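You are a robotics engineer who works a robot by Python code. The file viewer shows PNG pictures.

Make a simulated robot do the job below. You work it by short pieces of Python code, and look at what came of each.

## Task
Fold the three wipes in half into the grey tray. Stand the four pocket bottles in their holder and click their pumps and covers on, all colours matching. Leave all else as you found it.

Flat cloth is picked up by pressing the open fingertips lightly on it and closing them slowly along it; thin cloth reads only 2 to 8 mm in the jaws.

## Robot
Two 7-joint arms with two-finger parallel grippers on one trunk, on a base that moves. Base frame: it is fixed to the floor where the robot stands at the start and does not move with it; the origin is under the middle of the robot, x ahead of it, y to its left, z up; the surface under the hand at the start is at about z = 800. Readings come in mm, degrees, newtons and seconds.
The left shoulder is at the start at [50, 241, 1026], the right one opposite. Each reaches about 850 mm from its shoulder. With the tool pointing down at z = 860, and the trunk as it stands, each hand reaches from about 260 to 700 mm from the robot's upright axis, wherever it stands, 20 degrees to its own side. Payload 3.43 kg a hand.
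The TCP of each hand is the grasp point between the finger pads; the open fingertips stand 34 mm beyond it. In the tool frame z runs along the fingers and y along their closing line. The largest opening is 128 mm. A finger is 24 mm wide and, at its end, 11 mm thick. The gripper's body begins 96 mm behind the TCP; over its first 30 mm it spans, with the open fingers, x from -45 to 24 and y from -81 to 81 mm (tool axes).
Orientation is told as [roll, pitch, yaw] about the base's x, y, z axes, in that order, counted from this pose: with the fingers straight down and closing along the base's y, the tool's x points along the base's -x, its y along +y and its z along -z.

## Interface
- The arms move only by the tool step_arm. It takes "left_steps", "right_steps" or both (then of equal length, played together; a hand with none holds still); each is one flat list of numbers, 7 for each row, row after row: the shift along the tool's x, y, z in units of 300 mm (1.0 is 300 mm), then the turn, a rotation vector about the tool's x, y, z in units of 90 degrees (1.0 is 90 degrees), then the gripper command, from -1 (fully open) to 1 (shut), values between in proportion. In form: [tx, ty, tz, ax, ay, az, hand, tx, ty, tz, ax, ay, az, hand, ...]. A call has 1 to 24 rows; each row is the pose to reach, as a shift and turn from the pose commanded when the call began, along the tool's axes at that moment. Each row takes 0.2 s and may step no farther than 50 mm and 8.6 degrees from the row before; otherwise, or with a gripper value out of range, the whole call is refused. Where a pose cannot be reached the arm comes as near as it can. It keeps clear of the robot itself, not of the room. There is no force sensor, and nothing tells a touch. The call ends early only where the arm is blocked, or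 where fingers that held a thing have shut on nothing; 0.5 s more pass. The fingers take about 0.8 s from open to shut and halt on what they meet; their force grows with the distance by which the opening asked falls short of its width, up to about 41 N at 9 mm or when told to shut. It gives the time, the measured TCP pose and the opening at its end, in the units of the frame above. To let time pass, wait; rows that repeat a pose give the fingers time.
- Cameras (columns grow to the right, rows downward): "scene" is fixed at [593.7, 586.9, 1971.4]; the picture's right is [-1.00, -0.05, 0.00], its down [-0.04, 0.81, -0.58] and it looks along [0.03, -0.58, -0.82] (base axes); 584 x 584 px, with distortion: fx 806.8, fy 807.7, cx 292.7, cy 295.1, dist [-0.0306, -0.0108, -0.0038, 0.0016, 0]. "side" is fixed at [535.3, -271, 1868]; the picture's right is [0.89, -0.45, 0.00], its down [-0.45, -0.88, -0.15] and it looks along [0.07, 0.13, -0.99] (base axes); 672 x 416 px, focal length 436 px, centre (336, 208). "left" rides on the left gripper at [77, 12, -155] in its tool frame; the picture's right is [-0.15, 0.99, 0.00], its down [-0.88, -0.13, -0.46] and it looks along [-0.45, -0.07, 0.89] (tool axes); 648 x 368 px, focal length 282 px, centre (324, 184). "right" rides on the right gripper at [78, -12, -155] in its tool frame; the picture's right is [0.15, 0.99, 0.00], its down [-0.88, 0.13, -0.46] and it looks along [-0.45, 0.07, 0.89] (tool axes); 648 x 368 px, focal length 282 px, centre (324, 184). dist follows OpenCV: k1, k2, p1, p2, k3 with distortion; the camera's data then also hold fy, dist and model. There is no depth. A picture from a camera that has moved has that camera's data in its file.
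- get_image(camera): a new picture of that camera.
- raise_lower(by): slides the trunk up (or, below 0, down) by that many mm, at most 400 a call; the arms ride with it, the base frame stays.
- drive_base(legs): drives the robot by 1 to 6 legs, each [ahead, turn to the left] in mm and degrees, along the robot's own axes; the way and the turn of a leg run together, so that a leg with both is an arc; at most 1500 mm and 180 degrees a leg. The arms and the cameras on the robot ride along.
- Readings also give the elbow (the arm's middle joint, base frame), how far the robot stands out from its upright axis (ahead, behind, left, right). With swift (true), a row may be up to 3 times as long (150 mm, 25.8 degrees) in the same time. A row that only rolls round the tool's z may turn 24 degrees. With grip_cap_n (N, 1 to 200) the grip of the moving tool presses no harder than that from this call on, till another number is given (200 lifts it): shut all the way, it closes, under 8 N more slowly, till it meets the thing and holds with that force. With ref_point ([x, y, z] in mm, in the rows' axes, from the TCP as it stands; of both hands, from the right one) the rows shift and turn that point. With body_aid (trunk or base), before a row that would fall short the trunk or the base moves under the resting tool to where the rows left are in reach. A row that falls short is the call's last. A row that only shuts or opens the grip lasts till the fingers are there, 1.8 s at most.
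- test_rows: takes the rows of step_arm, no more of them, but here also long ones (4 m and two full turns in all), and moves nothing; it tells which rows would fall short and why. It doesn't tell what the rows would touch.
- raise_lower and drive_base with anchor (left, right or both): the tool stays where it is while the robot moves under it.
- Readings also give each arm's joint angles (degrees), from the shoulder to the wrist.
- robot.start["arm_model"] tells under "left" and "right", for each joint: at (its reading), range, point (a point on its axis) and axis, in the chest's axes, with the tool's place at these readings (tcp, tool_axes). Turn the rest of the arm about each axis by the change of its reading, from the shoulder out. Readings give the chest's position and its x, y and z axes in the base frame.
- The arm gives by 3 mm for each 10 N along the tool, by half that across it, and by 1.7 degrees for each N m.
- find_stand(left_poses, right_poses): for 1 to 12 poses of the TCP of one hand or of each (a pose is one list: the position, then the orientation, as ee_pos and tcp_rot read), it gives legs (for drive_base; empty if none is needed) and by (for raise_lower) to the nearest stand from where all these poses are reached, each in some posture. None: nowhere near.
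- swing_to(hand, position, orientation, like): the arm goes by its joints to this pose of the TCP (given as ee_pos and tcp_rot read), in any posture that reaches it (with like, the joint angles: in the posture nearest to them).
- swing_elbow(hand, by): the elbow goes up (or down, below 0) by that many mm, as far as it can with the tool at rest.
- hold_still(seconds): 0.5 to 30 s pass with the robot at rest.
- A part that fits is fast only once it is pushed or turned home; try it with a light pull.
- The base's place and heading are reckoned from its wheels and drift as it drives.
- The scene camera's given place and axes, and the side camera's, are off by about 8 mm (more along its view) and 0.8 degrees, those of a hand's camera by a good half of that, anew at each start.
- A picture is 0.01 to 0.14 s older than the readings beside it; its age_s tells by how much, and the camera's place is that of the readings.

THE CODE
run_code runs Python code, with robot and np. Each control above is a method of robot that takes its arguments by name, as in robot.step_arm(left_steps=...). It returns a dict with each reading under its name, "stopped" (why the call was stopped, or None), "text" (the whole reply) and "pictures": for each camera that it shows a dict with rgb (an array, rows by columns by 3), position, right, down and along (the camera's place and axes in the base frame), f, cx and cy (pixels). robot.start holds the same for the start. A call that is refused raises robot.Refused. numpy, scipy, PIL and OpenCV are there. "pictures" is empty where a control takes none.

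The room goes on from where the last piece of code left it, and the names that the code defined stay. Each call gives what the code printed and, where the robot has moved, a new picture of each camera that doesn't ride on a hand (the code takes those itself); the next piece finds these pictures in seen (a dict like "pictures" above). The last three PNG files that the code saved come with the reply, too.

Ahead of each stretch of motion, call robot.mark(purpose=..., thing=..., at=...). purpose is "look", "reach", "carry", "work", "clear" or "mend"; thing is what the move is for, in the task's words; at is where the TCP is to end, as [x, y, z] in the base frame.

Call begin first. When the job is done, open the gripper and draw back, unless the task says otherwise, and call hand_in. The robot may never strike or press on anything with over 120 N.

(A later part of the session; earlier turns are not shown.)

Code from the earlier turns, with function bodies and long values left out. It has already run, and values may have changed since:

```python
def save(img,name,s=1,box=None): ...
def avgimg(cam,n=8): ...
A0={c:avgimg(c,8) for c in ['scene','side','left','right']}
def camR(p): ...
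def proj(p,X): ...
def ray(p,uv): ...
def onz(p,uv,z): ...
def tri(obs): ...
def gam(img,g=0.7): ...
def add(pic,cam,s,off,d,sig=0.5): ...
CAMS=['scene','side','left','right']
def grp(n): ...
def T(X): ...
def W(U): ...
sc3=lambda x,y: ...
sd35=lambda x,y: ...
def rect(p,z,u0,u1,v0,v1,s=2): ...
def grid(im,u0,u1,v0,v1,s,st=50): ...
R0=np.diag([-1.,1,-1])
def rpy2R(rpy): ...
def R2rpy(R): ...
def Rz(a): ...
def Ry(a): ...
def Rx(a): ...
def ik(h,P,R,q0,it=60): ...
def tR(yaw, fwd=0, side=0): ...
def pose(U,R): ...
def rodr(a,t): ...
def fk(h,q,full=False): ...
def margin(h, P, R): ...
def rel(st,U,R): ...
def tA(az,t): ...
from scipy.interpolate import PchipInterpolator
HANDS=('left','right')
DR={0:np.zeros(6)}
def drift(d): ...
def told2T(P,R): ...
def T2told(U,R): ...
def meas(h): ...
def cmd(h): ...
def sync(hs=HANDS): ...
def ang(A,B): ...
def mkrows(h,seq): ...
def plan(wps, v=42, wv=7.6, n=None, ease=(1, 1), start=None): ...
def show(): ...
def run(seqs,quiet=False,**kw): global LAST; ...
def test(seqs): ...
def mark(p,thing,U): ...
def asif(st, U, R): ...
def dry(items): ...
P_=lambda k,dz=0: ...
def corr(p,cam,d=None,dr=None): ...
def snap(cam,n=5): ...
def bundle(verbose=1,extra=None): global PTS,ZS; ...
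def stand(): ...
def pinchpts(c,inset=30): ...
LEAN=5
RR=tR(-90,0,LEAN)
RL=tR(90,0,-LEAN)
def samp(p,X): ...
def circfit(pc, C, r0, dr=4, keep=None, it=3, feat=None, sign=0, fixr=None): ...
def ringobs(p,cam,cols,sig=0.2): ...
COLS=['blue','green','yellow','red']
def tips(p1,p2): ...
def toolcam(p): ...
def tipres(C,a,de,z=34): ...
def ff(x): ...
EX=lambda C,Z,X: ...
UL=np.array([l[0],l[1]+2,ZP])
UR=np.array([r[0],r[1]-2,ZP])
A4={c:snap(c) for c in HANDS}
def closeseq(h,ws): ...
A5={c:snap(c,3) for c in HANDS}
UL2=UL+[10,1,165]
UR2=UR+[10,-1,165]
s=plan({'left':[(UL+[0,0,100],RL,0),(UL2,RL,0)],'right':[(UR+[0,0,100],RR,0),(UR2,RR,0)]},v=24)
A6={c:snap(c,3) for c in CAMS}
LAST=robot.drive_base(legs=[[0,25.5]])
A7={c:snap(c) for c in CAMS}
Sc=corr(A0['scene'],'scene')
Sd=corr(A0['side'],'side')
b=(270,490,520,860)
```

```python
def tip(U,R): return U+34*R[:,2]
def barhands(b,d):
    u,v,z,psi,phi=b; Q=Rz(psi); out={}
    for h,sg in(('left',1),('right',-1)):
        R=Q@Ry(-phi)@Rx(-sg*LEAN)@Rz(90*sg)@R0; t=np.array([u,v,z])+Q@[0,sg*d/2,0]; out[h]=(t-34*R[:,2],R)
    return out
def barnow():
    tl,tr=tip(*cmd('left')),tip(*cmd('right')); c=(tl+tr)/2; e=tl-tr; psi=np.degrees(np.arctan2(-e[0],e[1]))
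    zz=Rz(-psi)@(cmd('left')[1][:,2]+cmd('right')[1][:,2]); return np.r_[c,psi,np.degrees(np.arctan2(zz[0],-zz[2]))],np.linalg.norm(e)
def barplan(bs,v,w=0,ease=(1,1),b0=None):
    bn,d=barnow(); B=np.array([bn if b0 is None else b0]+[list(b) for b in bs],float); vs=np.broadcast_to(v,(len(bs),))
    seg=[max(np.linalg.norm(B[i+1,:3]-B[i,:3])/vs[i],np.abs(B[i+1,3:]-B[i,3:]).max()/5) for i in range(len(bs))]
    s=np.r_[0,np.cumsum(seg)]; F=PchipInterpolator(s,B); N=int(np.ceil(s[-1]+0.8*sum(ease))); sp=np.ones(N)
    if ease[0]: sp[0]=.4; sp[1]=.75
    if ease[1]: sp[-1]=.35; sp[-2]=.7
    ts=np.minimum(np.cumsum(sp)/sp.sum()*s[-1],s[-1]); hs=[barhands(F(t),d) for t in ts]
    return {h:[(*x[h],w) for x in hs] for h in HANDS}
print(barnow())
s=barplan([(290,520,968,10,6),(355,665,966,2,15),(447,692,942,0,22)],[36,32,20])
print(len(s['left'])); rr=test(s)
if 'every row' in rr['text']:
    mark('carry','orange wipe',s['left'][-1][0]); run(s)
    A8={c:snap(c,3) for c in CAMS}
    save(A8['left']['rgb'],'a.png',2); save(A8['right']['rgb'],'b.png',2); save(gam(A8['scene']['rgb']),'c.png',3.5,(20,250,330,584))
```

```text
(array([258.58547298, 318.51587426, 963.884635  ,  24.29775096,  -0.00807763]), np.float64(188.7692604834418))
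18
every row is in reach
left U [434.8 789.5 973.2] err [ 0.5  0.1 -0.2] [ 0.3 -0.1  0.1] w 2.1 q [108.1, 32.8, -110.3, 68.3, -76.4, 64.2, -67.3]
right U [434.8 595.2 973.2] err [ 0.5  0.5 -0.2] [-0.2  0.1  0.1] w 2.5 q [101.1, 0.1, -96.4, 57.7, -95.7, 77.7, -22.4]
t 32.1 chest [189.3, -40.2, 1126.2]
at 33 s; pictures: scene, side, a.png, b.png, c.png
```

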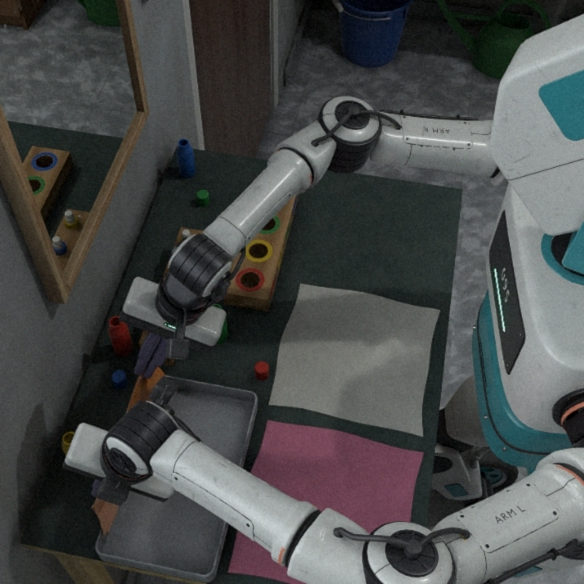

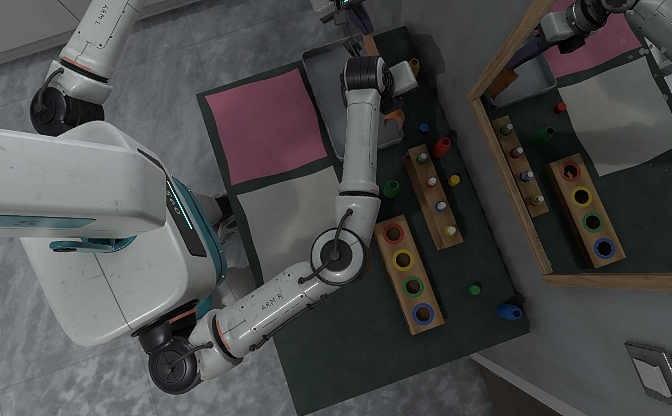

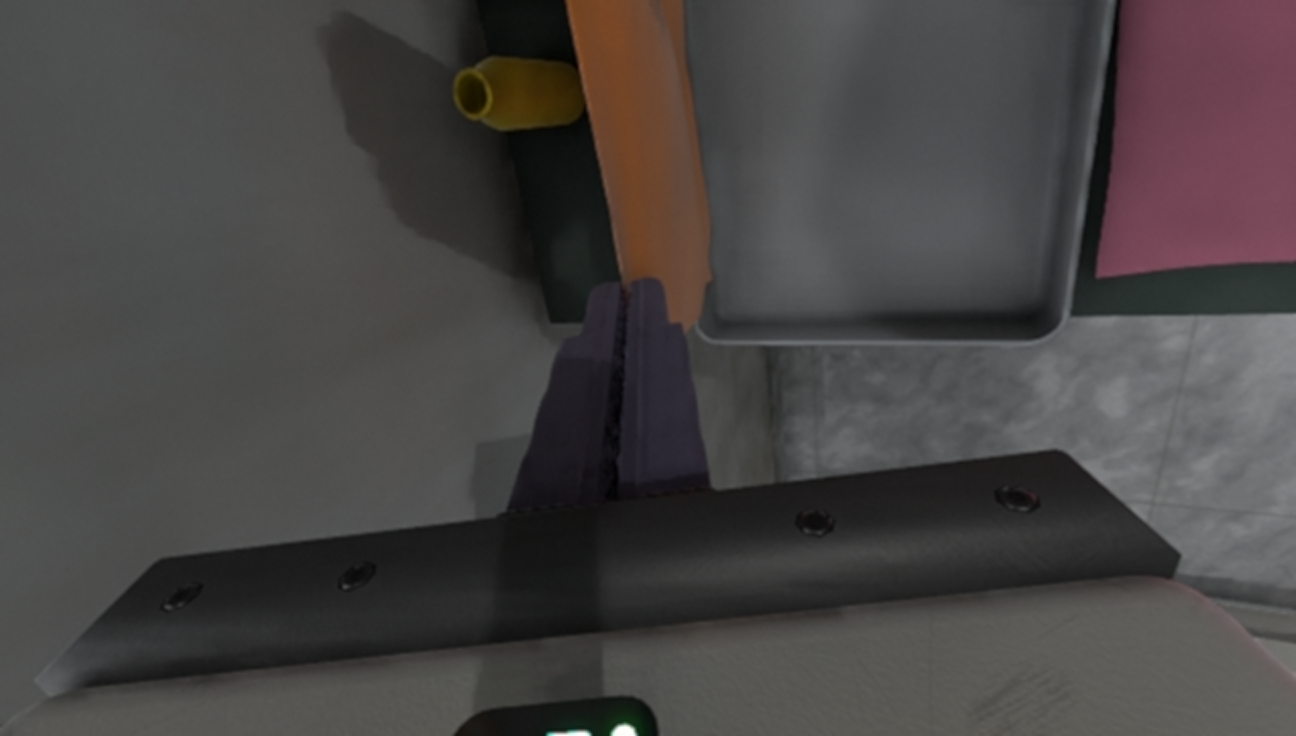

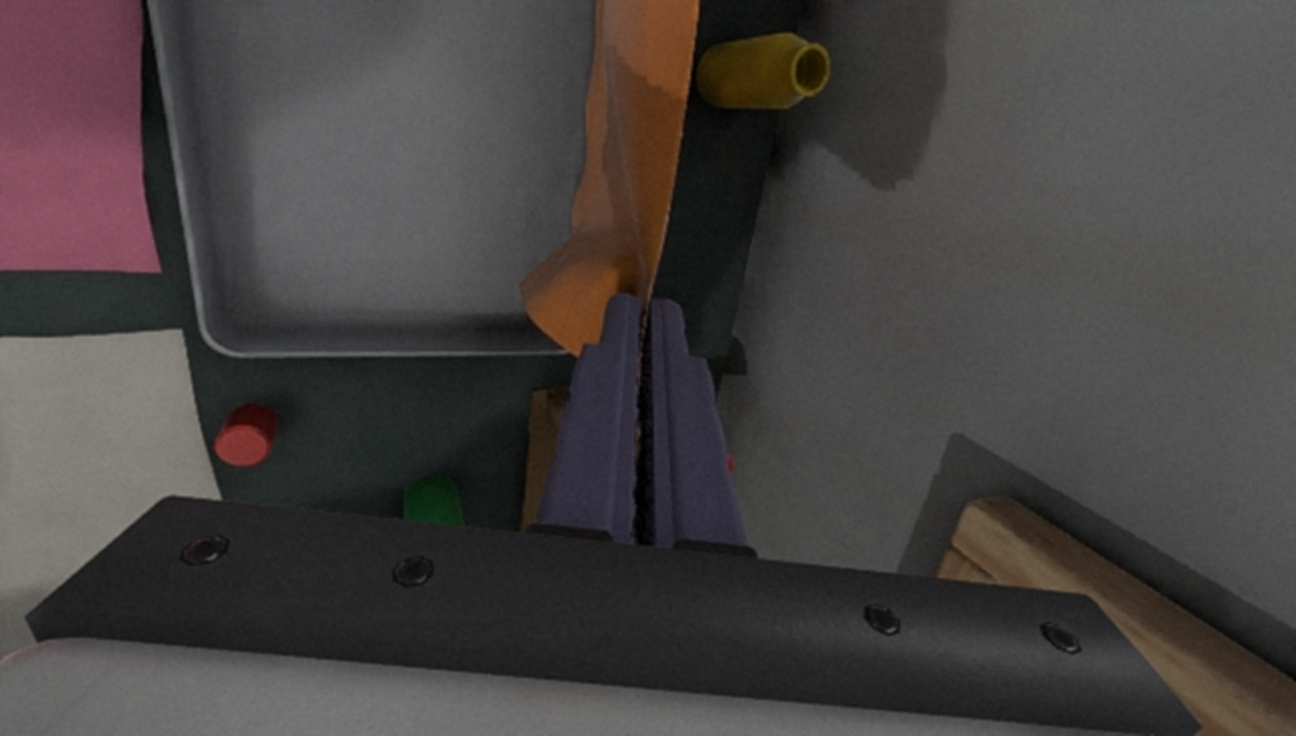

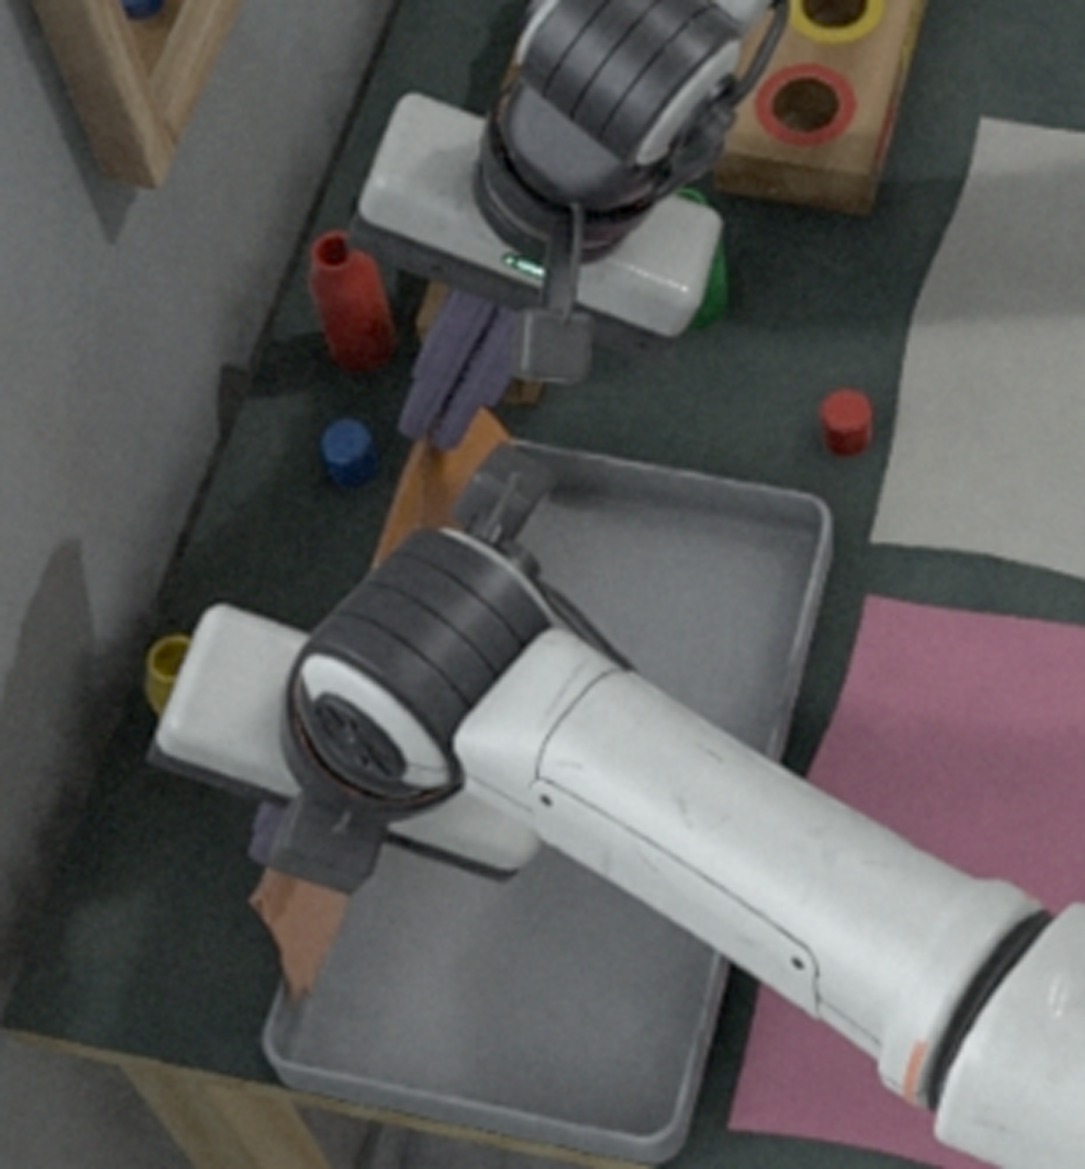

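```python
s=barplan([(434,692,905,0,23),(386,692,854,0,27),(350,692,829,0,30),(327,692,819,0,32)],[14,18,16,12])
print(len(s['left'])); rr=test(s)
if 'every row' in rr['text']:
    mark('work','orange wipe',s['left'][-1][0]); run(s)
    A9={c:snap(c,3) for c in CAMS}
    save(A9['left']['rgb'],'a.png',2); save(A9['right']['rgb'],'b.png',2); save(gam(A9['scene']['rgb']),'c.png',3.5,(20,250,330,584))
```

```text
14
every row is in reach
left U [309.3 789.5 847.4] err [ 0.3  0.1 -0.3] [-0.1  0.1  0. ] w 2.1 q [105.3, 55.9, -124.1, 111.9, -116.1, 42.5, -32.0]
right U [309.5 595.  847.3] err [ 0.4  0.4 -0.5] [ 0.2 -0.1 -0.1] w 2.5 q [95.8, 2.7, -110.3, 95.6, -119.9, 73.6, 20.5]
t 36.0 chest [189.2, -40.2, 1125.2]
at 36 s; pictures: scene, side, a.png, b.png, c.png
```

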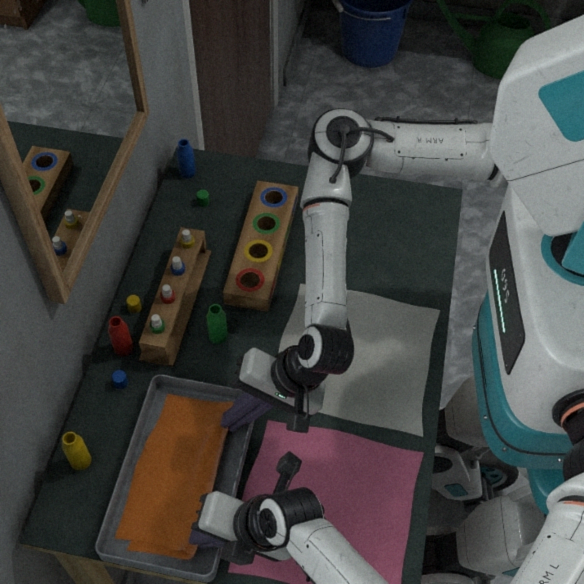

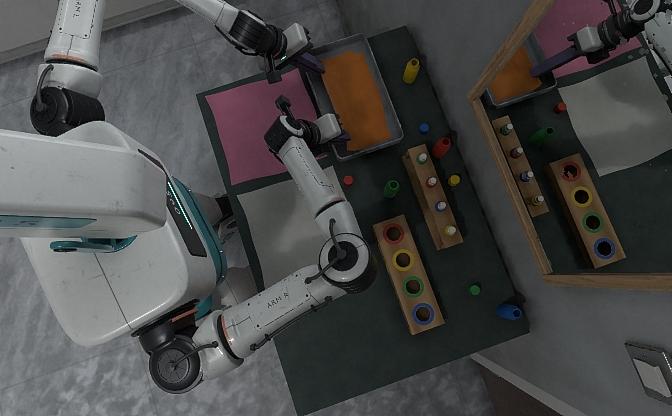

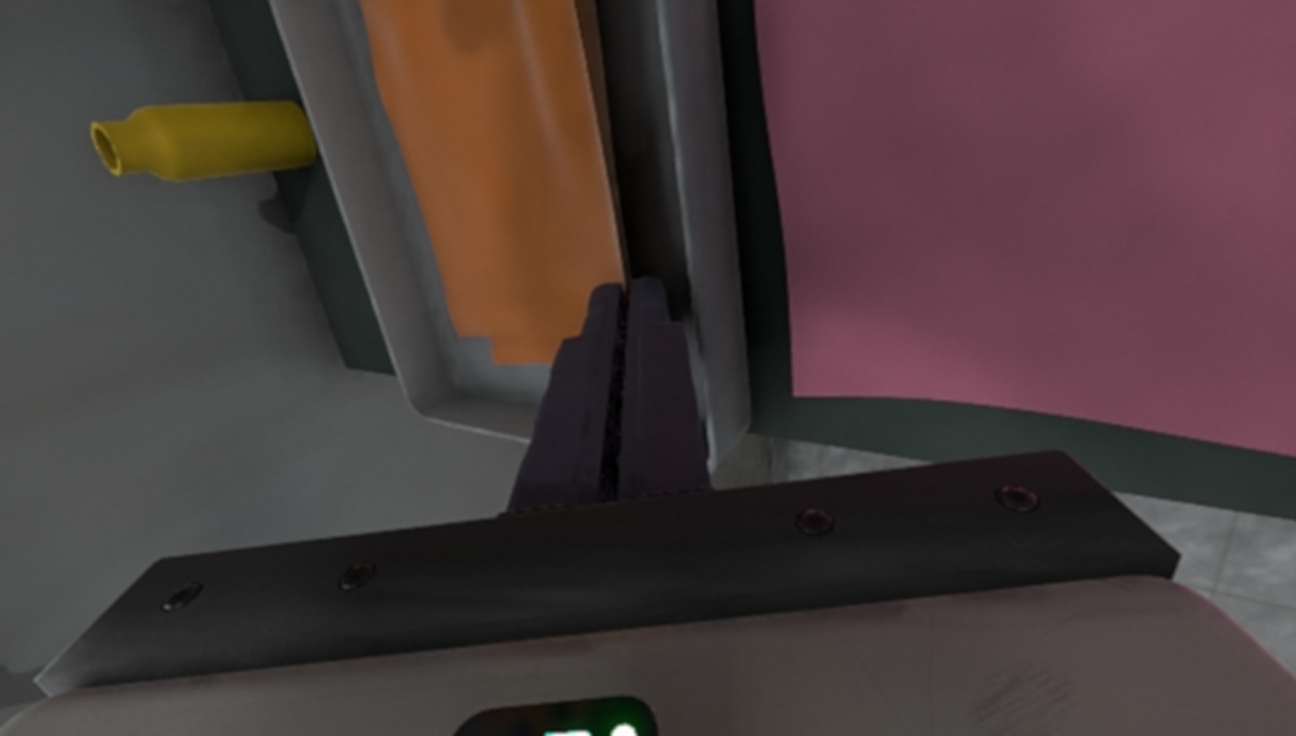

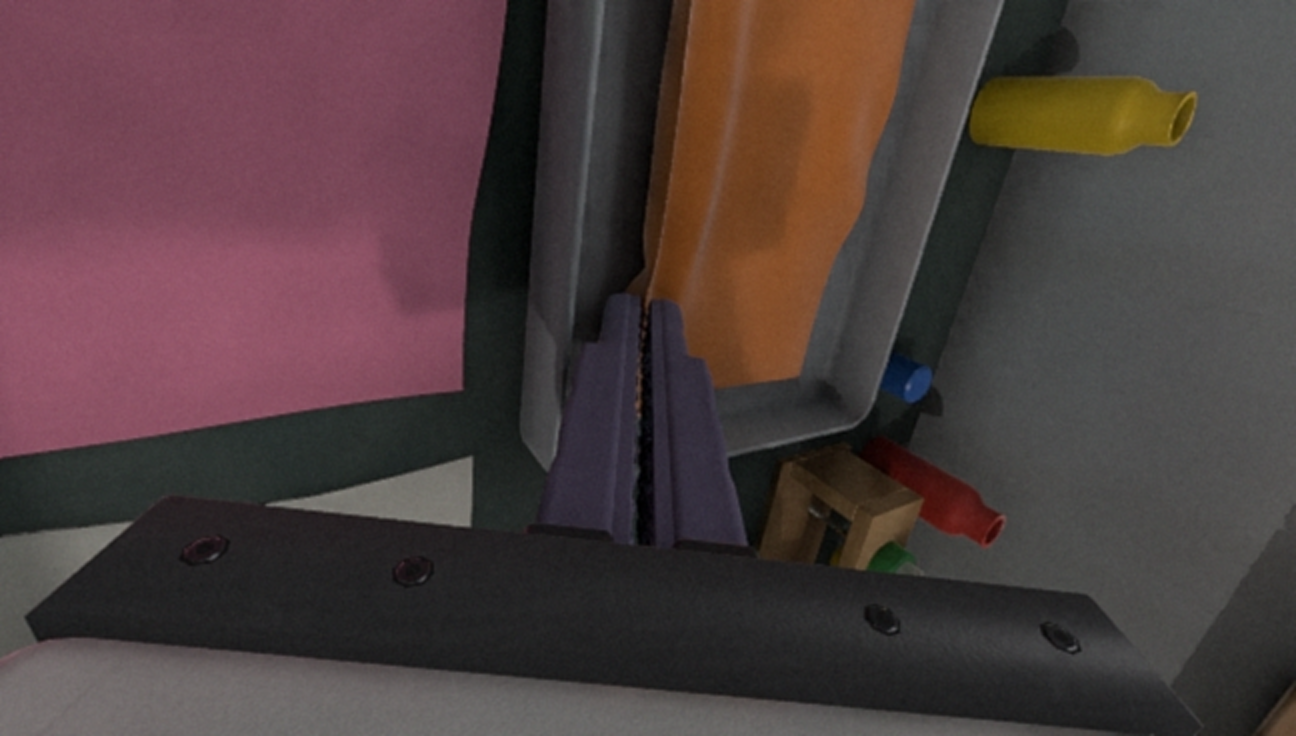

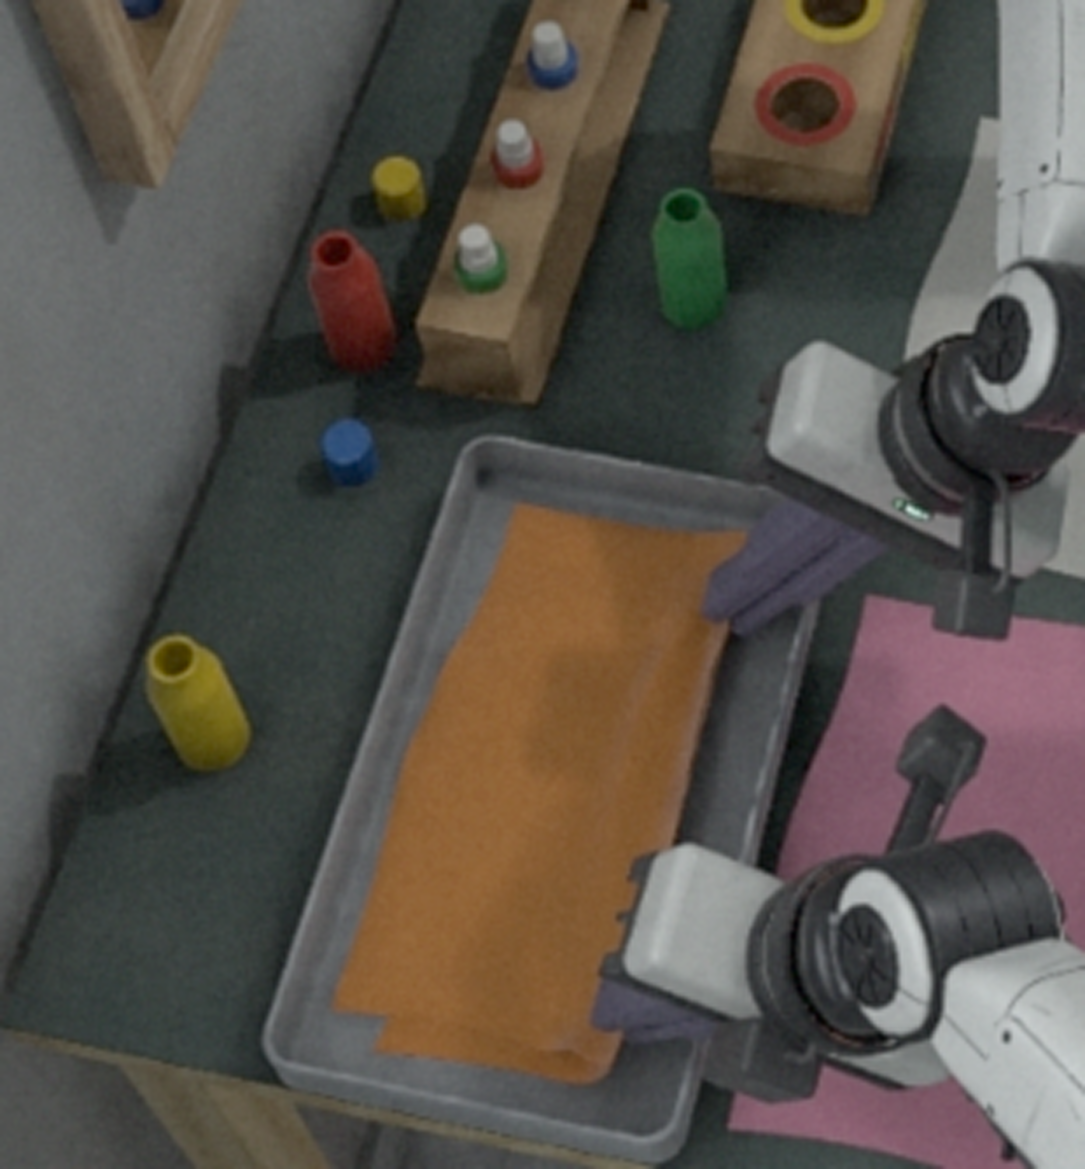

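```python
print(T(onz(corr(A9['left'],'left'),np.array([(458,337),(494,363)])/2,805)).round(1),T(onz(corr(A9['right'],'right'),np.array([(801,377)])/2,805)).round(1))
b=(270,490,520,860)
def enh(im,lo=1,hi=99):
    a,c=np.percentile(im,[lo,hi]); return np.clip((im-a)/(c-a)*255,0,255).astype(np.uint8)
A9['scene']=snap('scene',12)
save(np.vstack([grid(enh(rect(corr(A9[c],c),805,*b,3)),*b,3,20) for c in ('scene','side')]),'a.png')
save(np.vstack([grid(enh(rect(corr(A9[c],c),805,*b,3)),*b,3,20) for c in HANDS]),'b.png')
```

```text
[[448.8 808.  805. ]
 [426.6 820.6 805. ]] [[440.5 560.1 805. ]]
at 36 s; pictures: a.png, b.png
```

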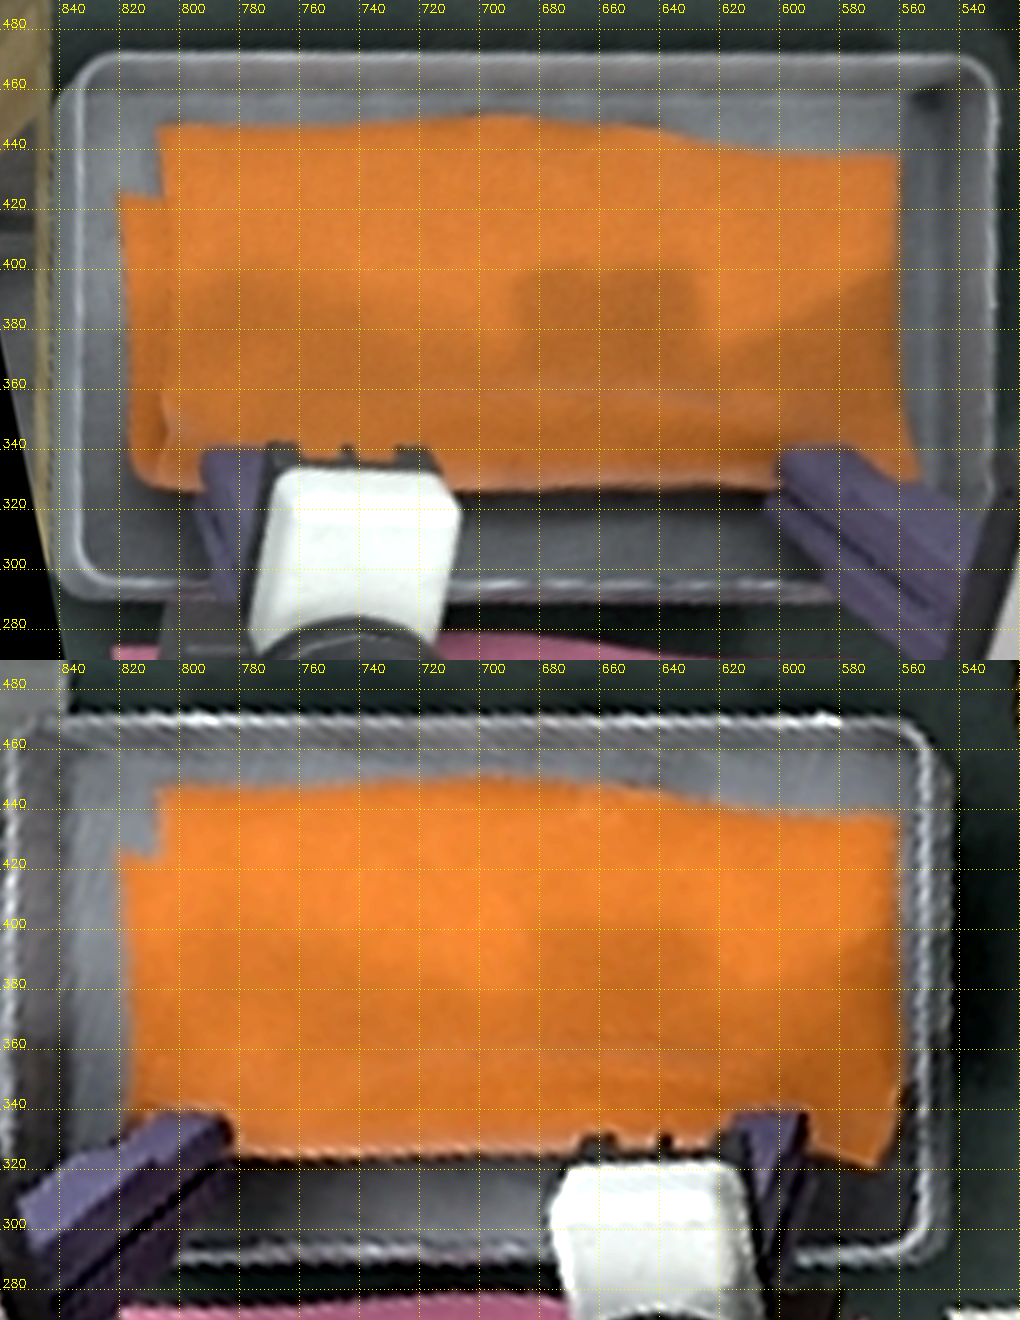

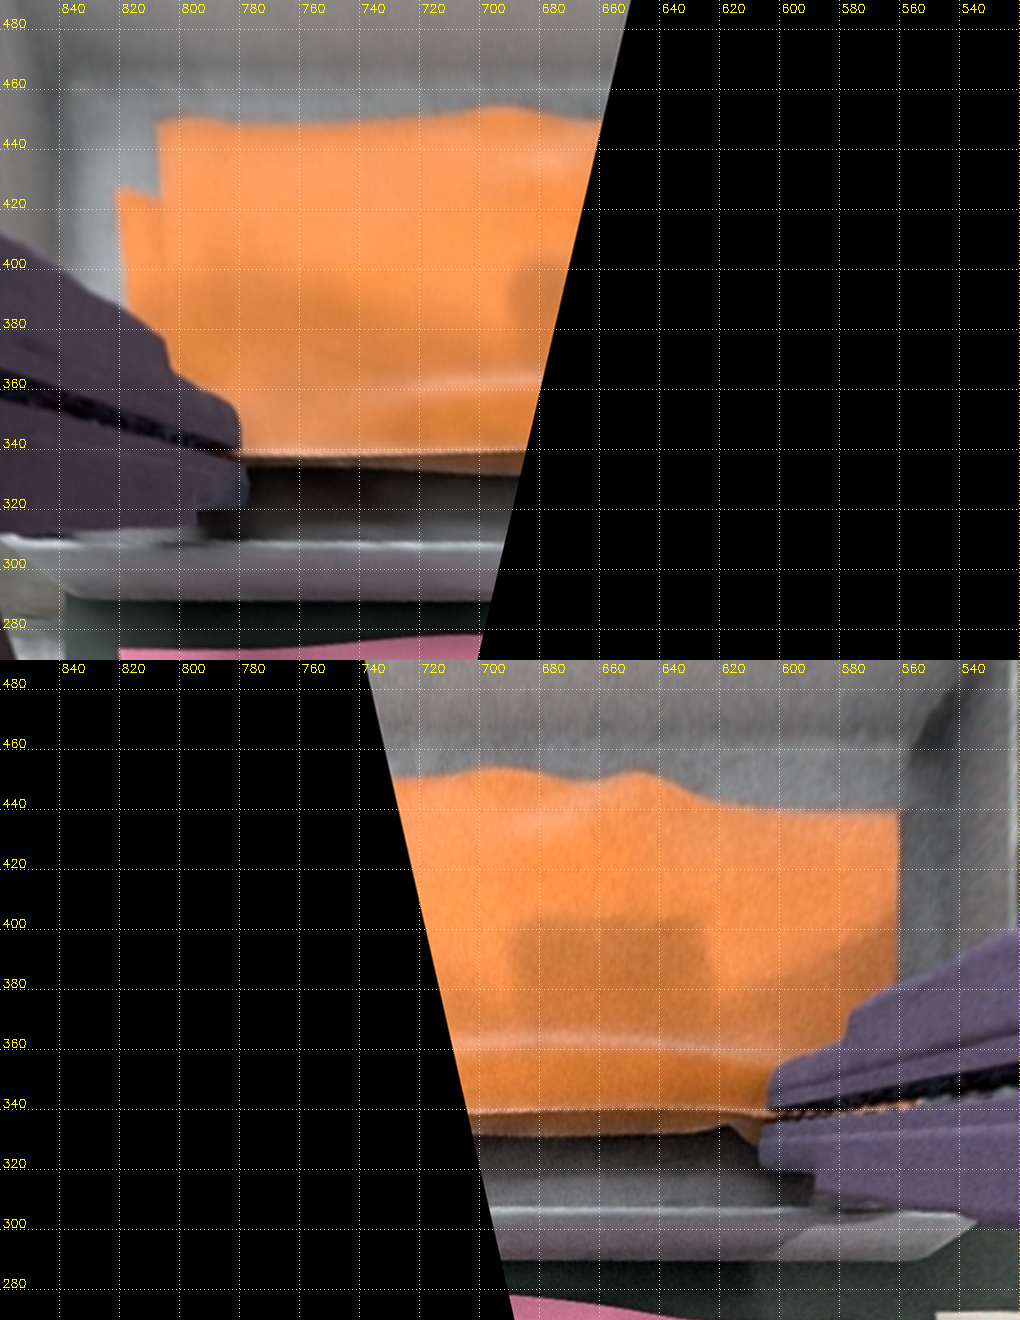

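```python
s=barplan([(319,692,809,0,11)],[6],ease=(1,1))
for h in HANDS: s[h].append((*s[h][-1][:2],12))
mark('work','orange wipe',s['left'][-1][0]); run(s)
l,r=pinchpts('w'); l=l+[9.5,2,0]; r=r+[6.5,-2,0]; print(l,r)
def hover(l,r,z):
    psi=np.degrees(np.arctan2(-(l-r)[0],(l-r)[1])); Q=Rz(psi)
    return {'left':(np.array([l[0],l[1],z]),Q@RL),'right':(np.array([r[0],r[1],z]),Q@RR)}
hv=hover(l,r,900)
s=plan({h:[(cmd(h)[0]+[-5,0,38],None,14),(cmd(h)[0]+[-50,-50,85],None,30),(*hv[h],48)] for h in HANDS},v=[20,36,42])
rr=test(s)
if 'every row' in rr['text']:
    mark('clear','orange wipe',s['left'][3][0]); run({h:s[h][:4] for h in HANDS},True) if False else None
    mark('reach','white wipe',hv['left'][0]); run(s)
    B1={c:snap(c,6) for c in CAMS}
    save(B1['left']['rgb'],'a.png',2); save(B1['right']['rgb'],'b.png',2)
    save(np.vstack([grid(enh(rect(corr(B1[c],c),805,*b,3)),*b,3,20) for c in ('scene','side')]),'c.png')
```

```text
left U [312.3 789.4 842.1] err [-0.2  0.1 -0.1] [-0.2 -0.3 -0. ] w 12.2 q [104.6, 44.6, -120.5, 93.2, -82.5, 57.4, -55.2]
right U [313.2 594.7 842.6] err [0.6 0.1 0.3] [-0.1  0.1  0.1] w 12.4 q [91.9, 4.7, -102.0, 80.1, -97.0, 73.0, -3.4]
t 37.9 chest [189.2, -40.2, 1125.2]
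[155.74275585 520.590469   801.17417953] [149.20636127 326.68703548 801.17001964]
every row is in reach
left U [155.9 520.9 899.9] err [ 0.2  0.3 -0.1] [-0.2 -0.1  0.1] w 48.1 q [113.8, 14.2, -111.1, 113.9, -72.8, 62.8, -9.7]
right U [148.7 327.  899.7] err [-0.5  0.3 -0.3] [0.  0.  0.2] w 47.1 q [99.9, 61.0, -98.4, 140.4, -86.7, 81.5, 0.4]
t 40.8 chest [189.4, -39.9, 1125.9]
at 41 s; pictures: scene, side, a.png, b.png, c.png
```

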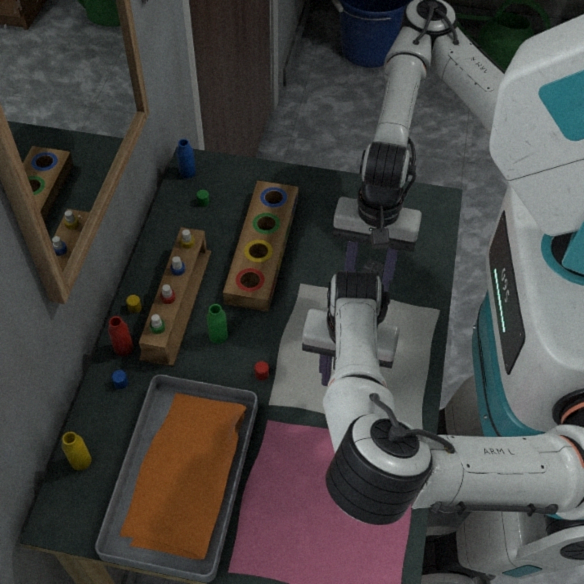

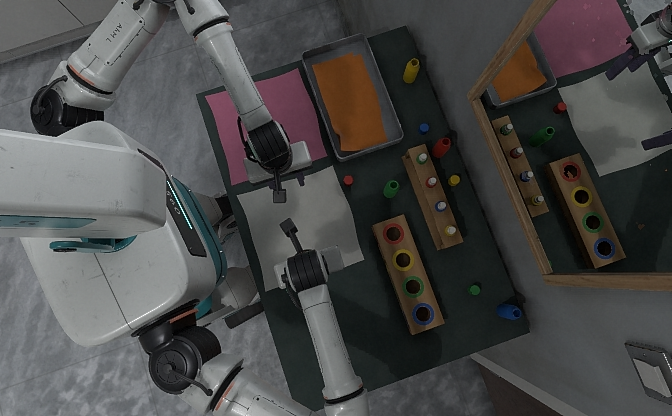

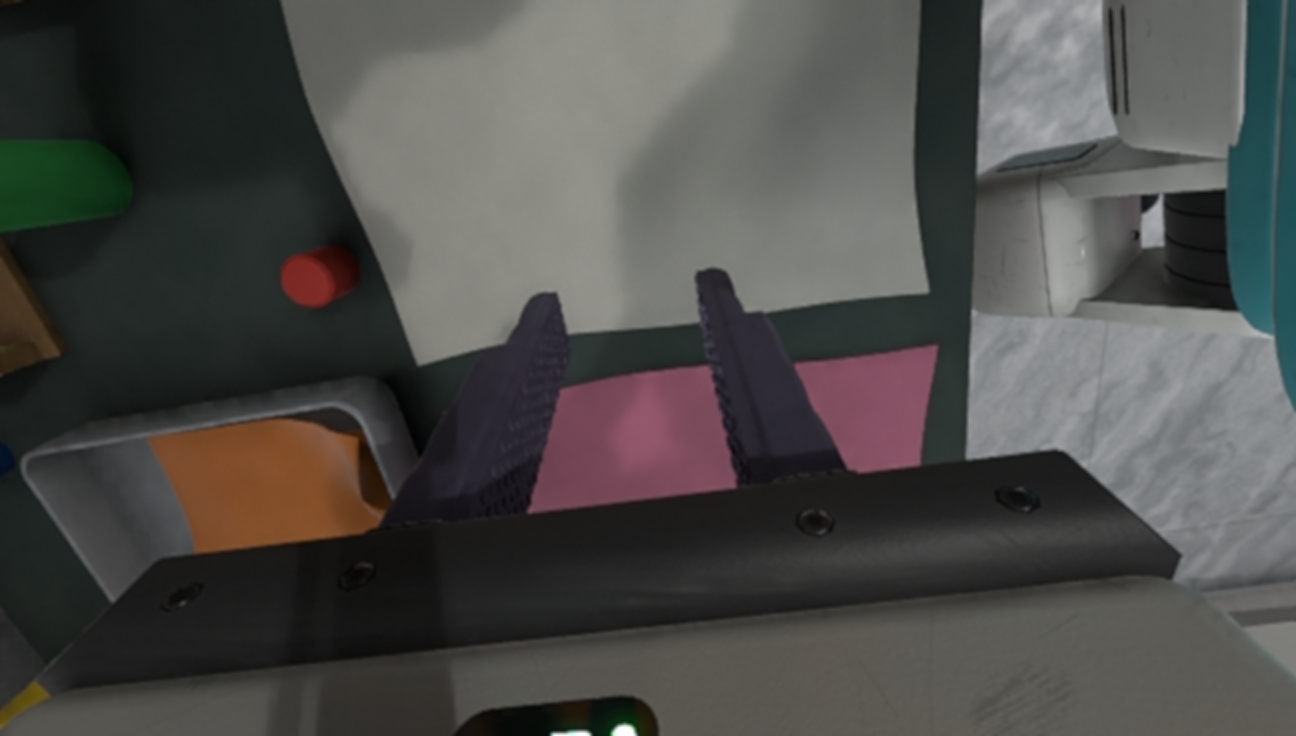

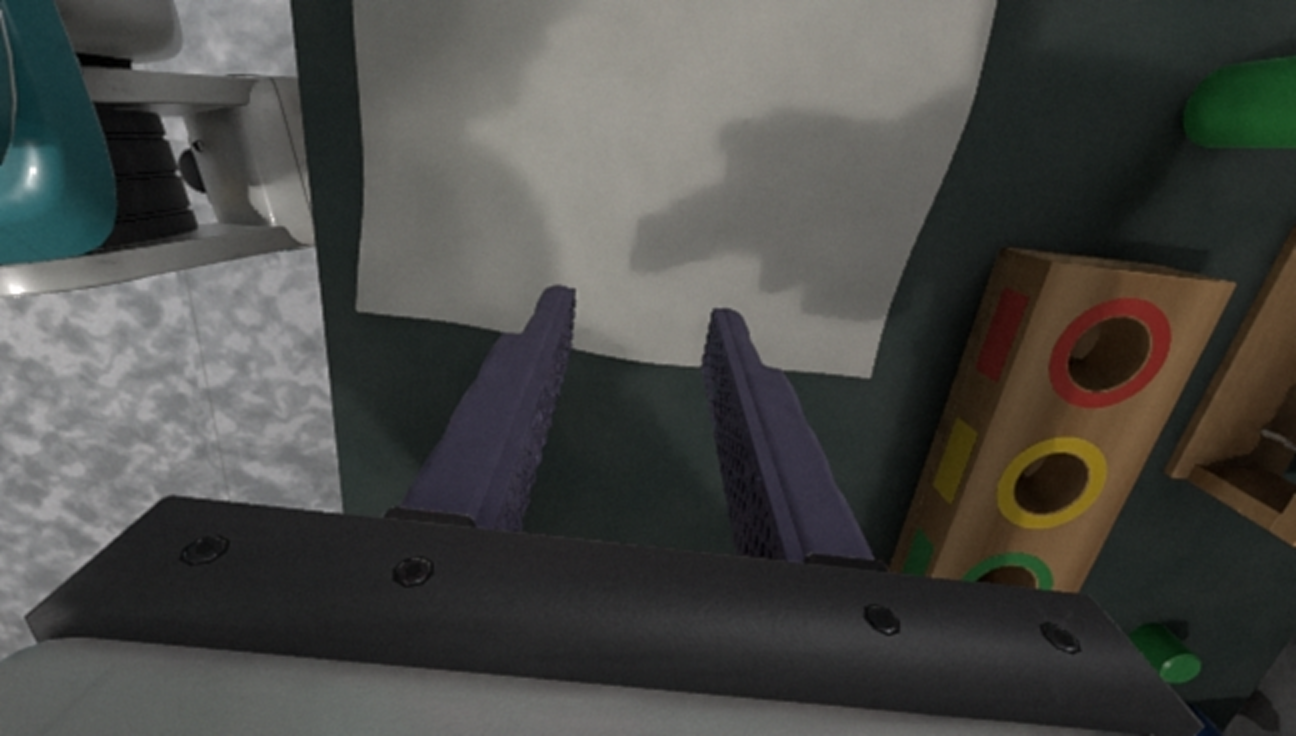

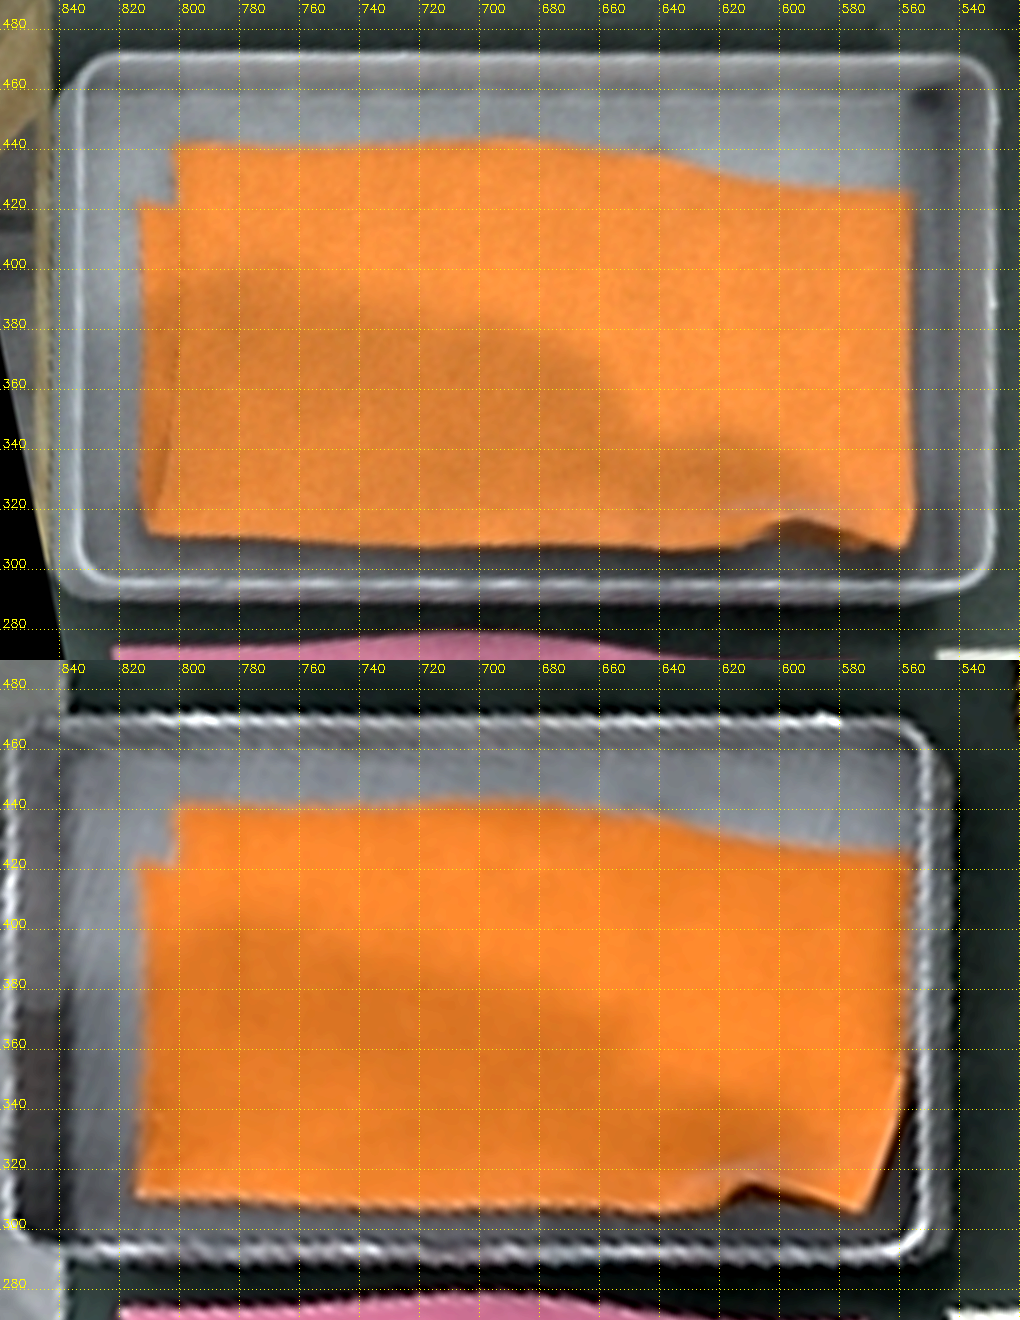

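```python
add(B1['left'],'left',2,(0,0),dict(w_nl=(929,292),w_fl=(418,366),p_nr=(938,345),Cred=(309,281)))
add(B1['right'],'right',2,(0,0),dict(w_nr=(356,311),w_fr=(871,379),h_fl=(1235,283),Cgreen=(1183,668)))
ringobs(B1['right'],'right',['red','yellow']); bundle(1,EX)
def pinch(c,name,off,inset=23):
    l,r=pinchpts(c,inset); l=l+[off[0],2,0]; r=r+[off[1],-2,0]; hv=hover(l,r,833.0)
    s=plan({h:[(hv[h][0]+[0,0,12],hv[h][1],46),(*hv[h],46)] for h in HANDS},v=[28,8])
    mark('reach',name,hv['left'][0]); run(s)
    mark('work',name,hv['left'][0]); run({h:closeseq(h,[39,32,25,18,11,0]) for h in HANDS})
pinch('w','white wipe',(9.5,6.5))
B2={c:snap(c,3) for c in CAMS}
save(B2['left']['rgb'],'a.png',2); save(B2['right']['rgb'],'b.png',2)
```

```text
right red [351.6 329.7 835.6] 25.38 0.13 90
right yellow [351.6 263.8 835.8] 25.43 0.16 90
cost 92.0 640
scene [ 6.29  7.56  2.05 -0.33 -0.53  0.4 ] [2.96 2.85 2.03 0.11 0.12 0.1 ]
side [ 1.43  0.05 -4.86 -0.12  0.35 -0.54] [3.06 2.83 1.17 0.15 0.16 0.09]
left [ 5.25  3.91  0.1   0.12 -0.29 -0.24] [0.28 0.31 0.45 0.07 0.06 0.07]
right [ 2.58 -1.79  1.27 -0.11  0.   -0.14] [0.29 0.32 0.44 0.07 0.06 0.07]
stand 1 [ 1.3   3.59  0.16  0.03 -0.04  0.41]
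stand 2 [ 0.94  0.86 -0.16  0.03  0.02  0.07]
{'B': (882.3, 0.8), 'C': (823.2, 0.8), 'P': (888.7, 0.7), 'cloth': (801.0, 0.6), 'holder': (835.4, 0.7), 'rack': (859.7, 0.9), 'table': (799.1, 0.8)}
  outlier left h_fl [1.3 0.6]
left U [155.9 528.3 836.3] err [0.  0.8 3.3] [-0.1 -0.1 -0.1] w 45.1 q [108.2, 12.5, -118.2, 113.6, -81.3, 56.3, -7.5]
right U [148.9 320.3 836. ] err [-0.2  0.7  3. ] [-0.3 -0.1  0. ] w 43.9 q [92.3, 61.1, -106.2, 139.3, -100.2, 75.2, 0.4]
t 42.5 chest [188.4, -40.0, 1125.8]
left U [156.8 527.5 836.3] err [0.9 0.  3.3] [ 0.1 -0.5 -0.1] w 2.5 q [108.3, 12.1, -118.2, 113.6, -81.6, 56.4, -6.9]
right U [148.9 320.2 836.1] err [-0.2  0.6  3.1] [0.1 0.2 0.3] w 8.3 q [92.2, 61.6, -106.0, 139.2, -99.8, 74.9, -0.3]
t 49.7 chest [188.7, -39.9, 1125.7]
at 50 s; pictures: scene, side, a.png, b.png
```

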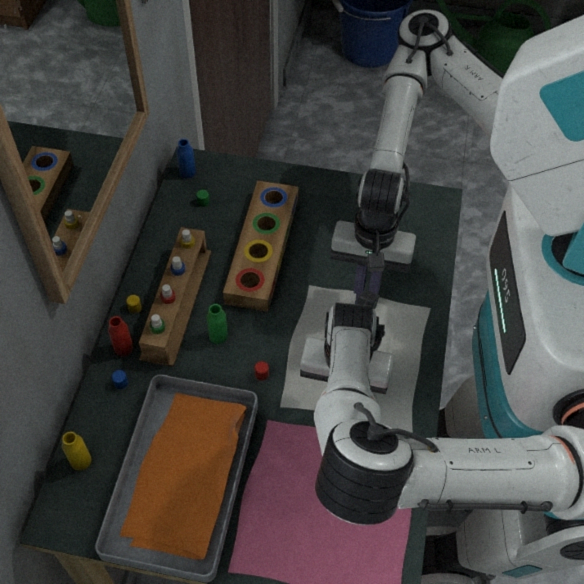

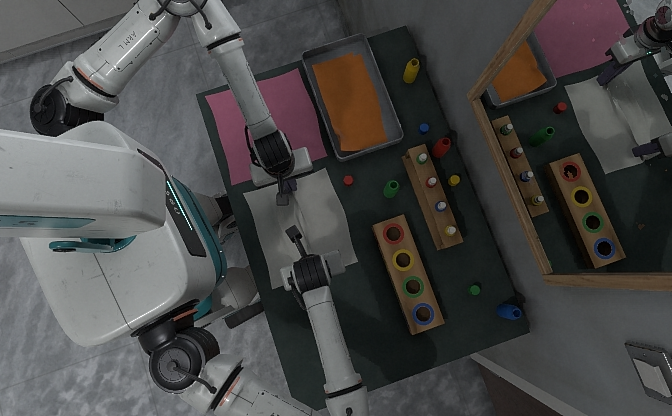

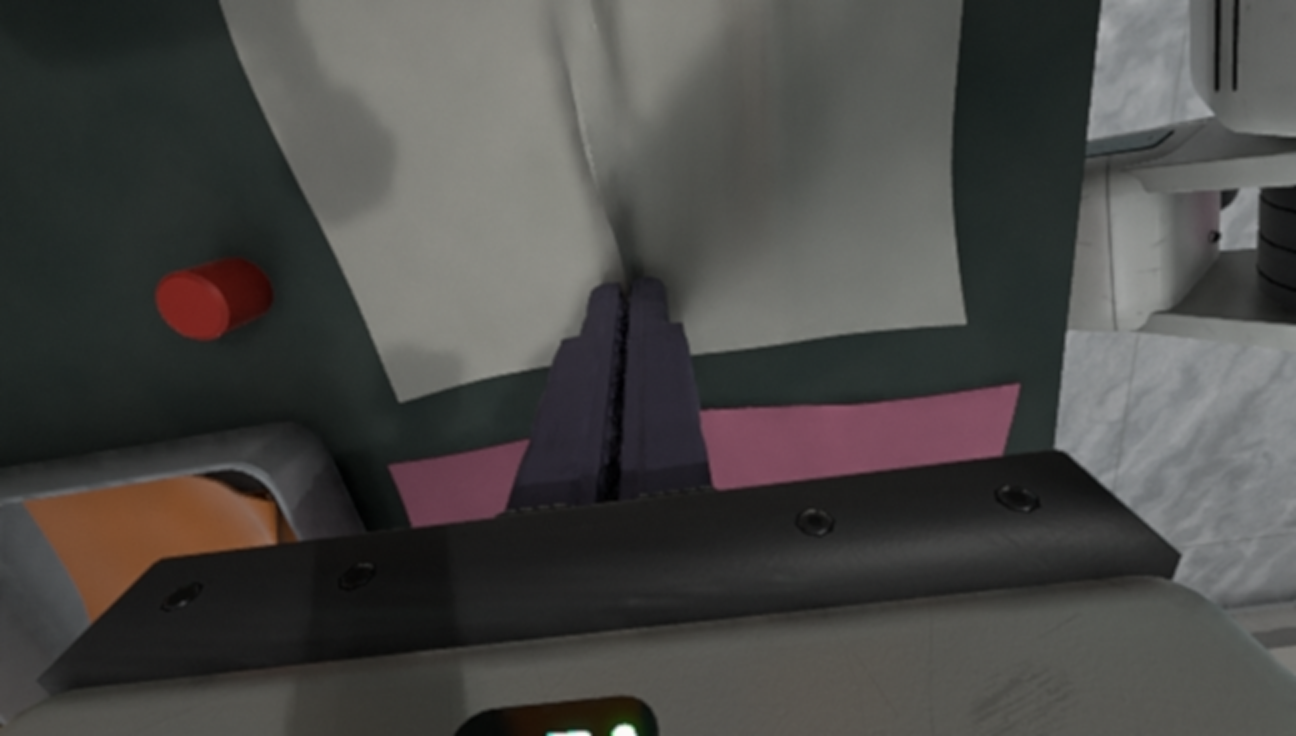

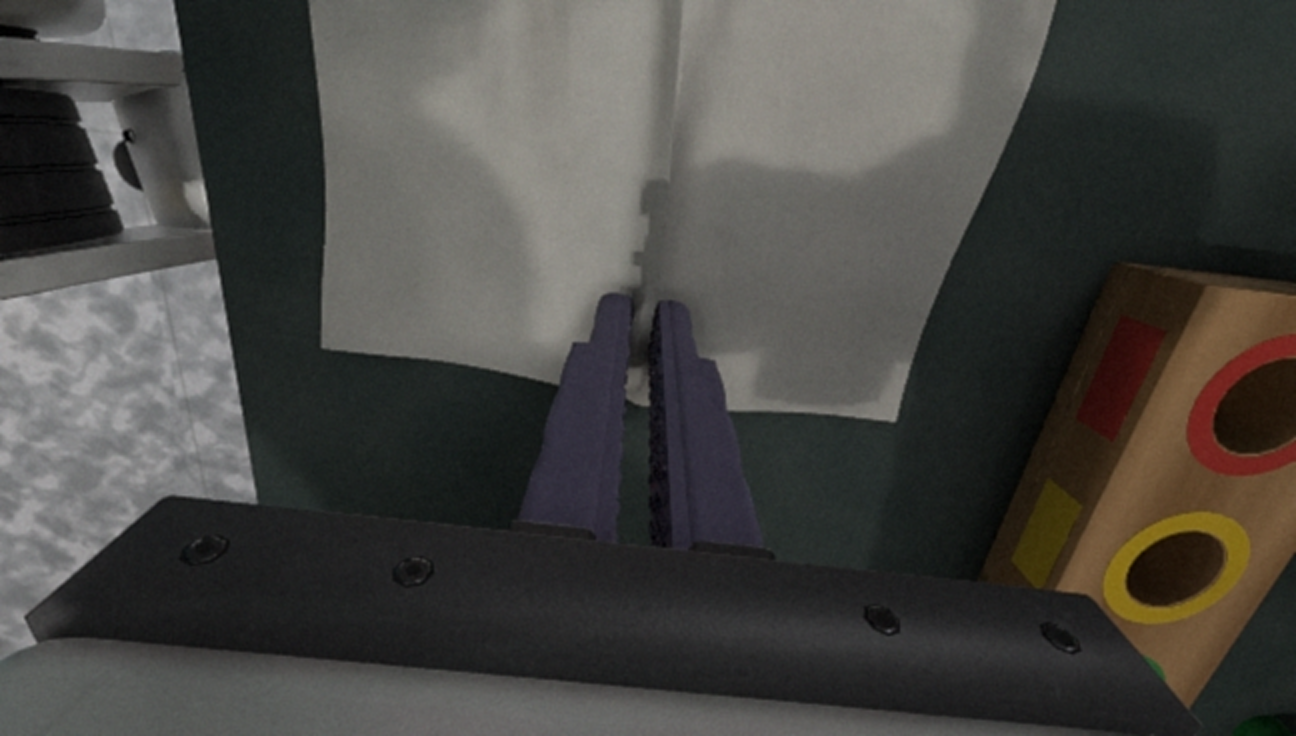

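```python
print(T(onz(corr(B2['left'],'left'),np.array([(966,323),(399,403)])/2,801.3)).round(1),T(onz(corr(B2['right'],'right'),np.array([(321,348),(896,422)])/2,801.3)).round(1))
bb=(0,300,270,570)
save(np.hstack([grid(enh(rect(corr(B2[c],c),802,*bb,2.6)),*bb,2.6,20) for c in HANDS]),'a.png')
save(enh(B2['right']['rgb'][100:240,270:380]),'b.png',7)
```

```text
[[ 37.6 551.  801.3]
 [254.1 545.  801.3]] [[ 33.3 302.5 801.3]
 [252.  295.8 801.3]]
at 50 s; pictures: a.png, b.png
```

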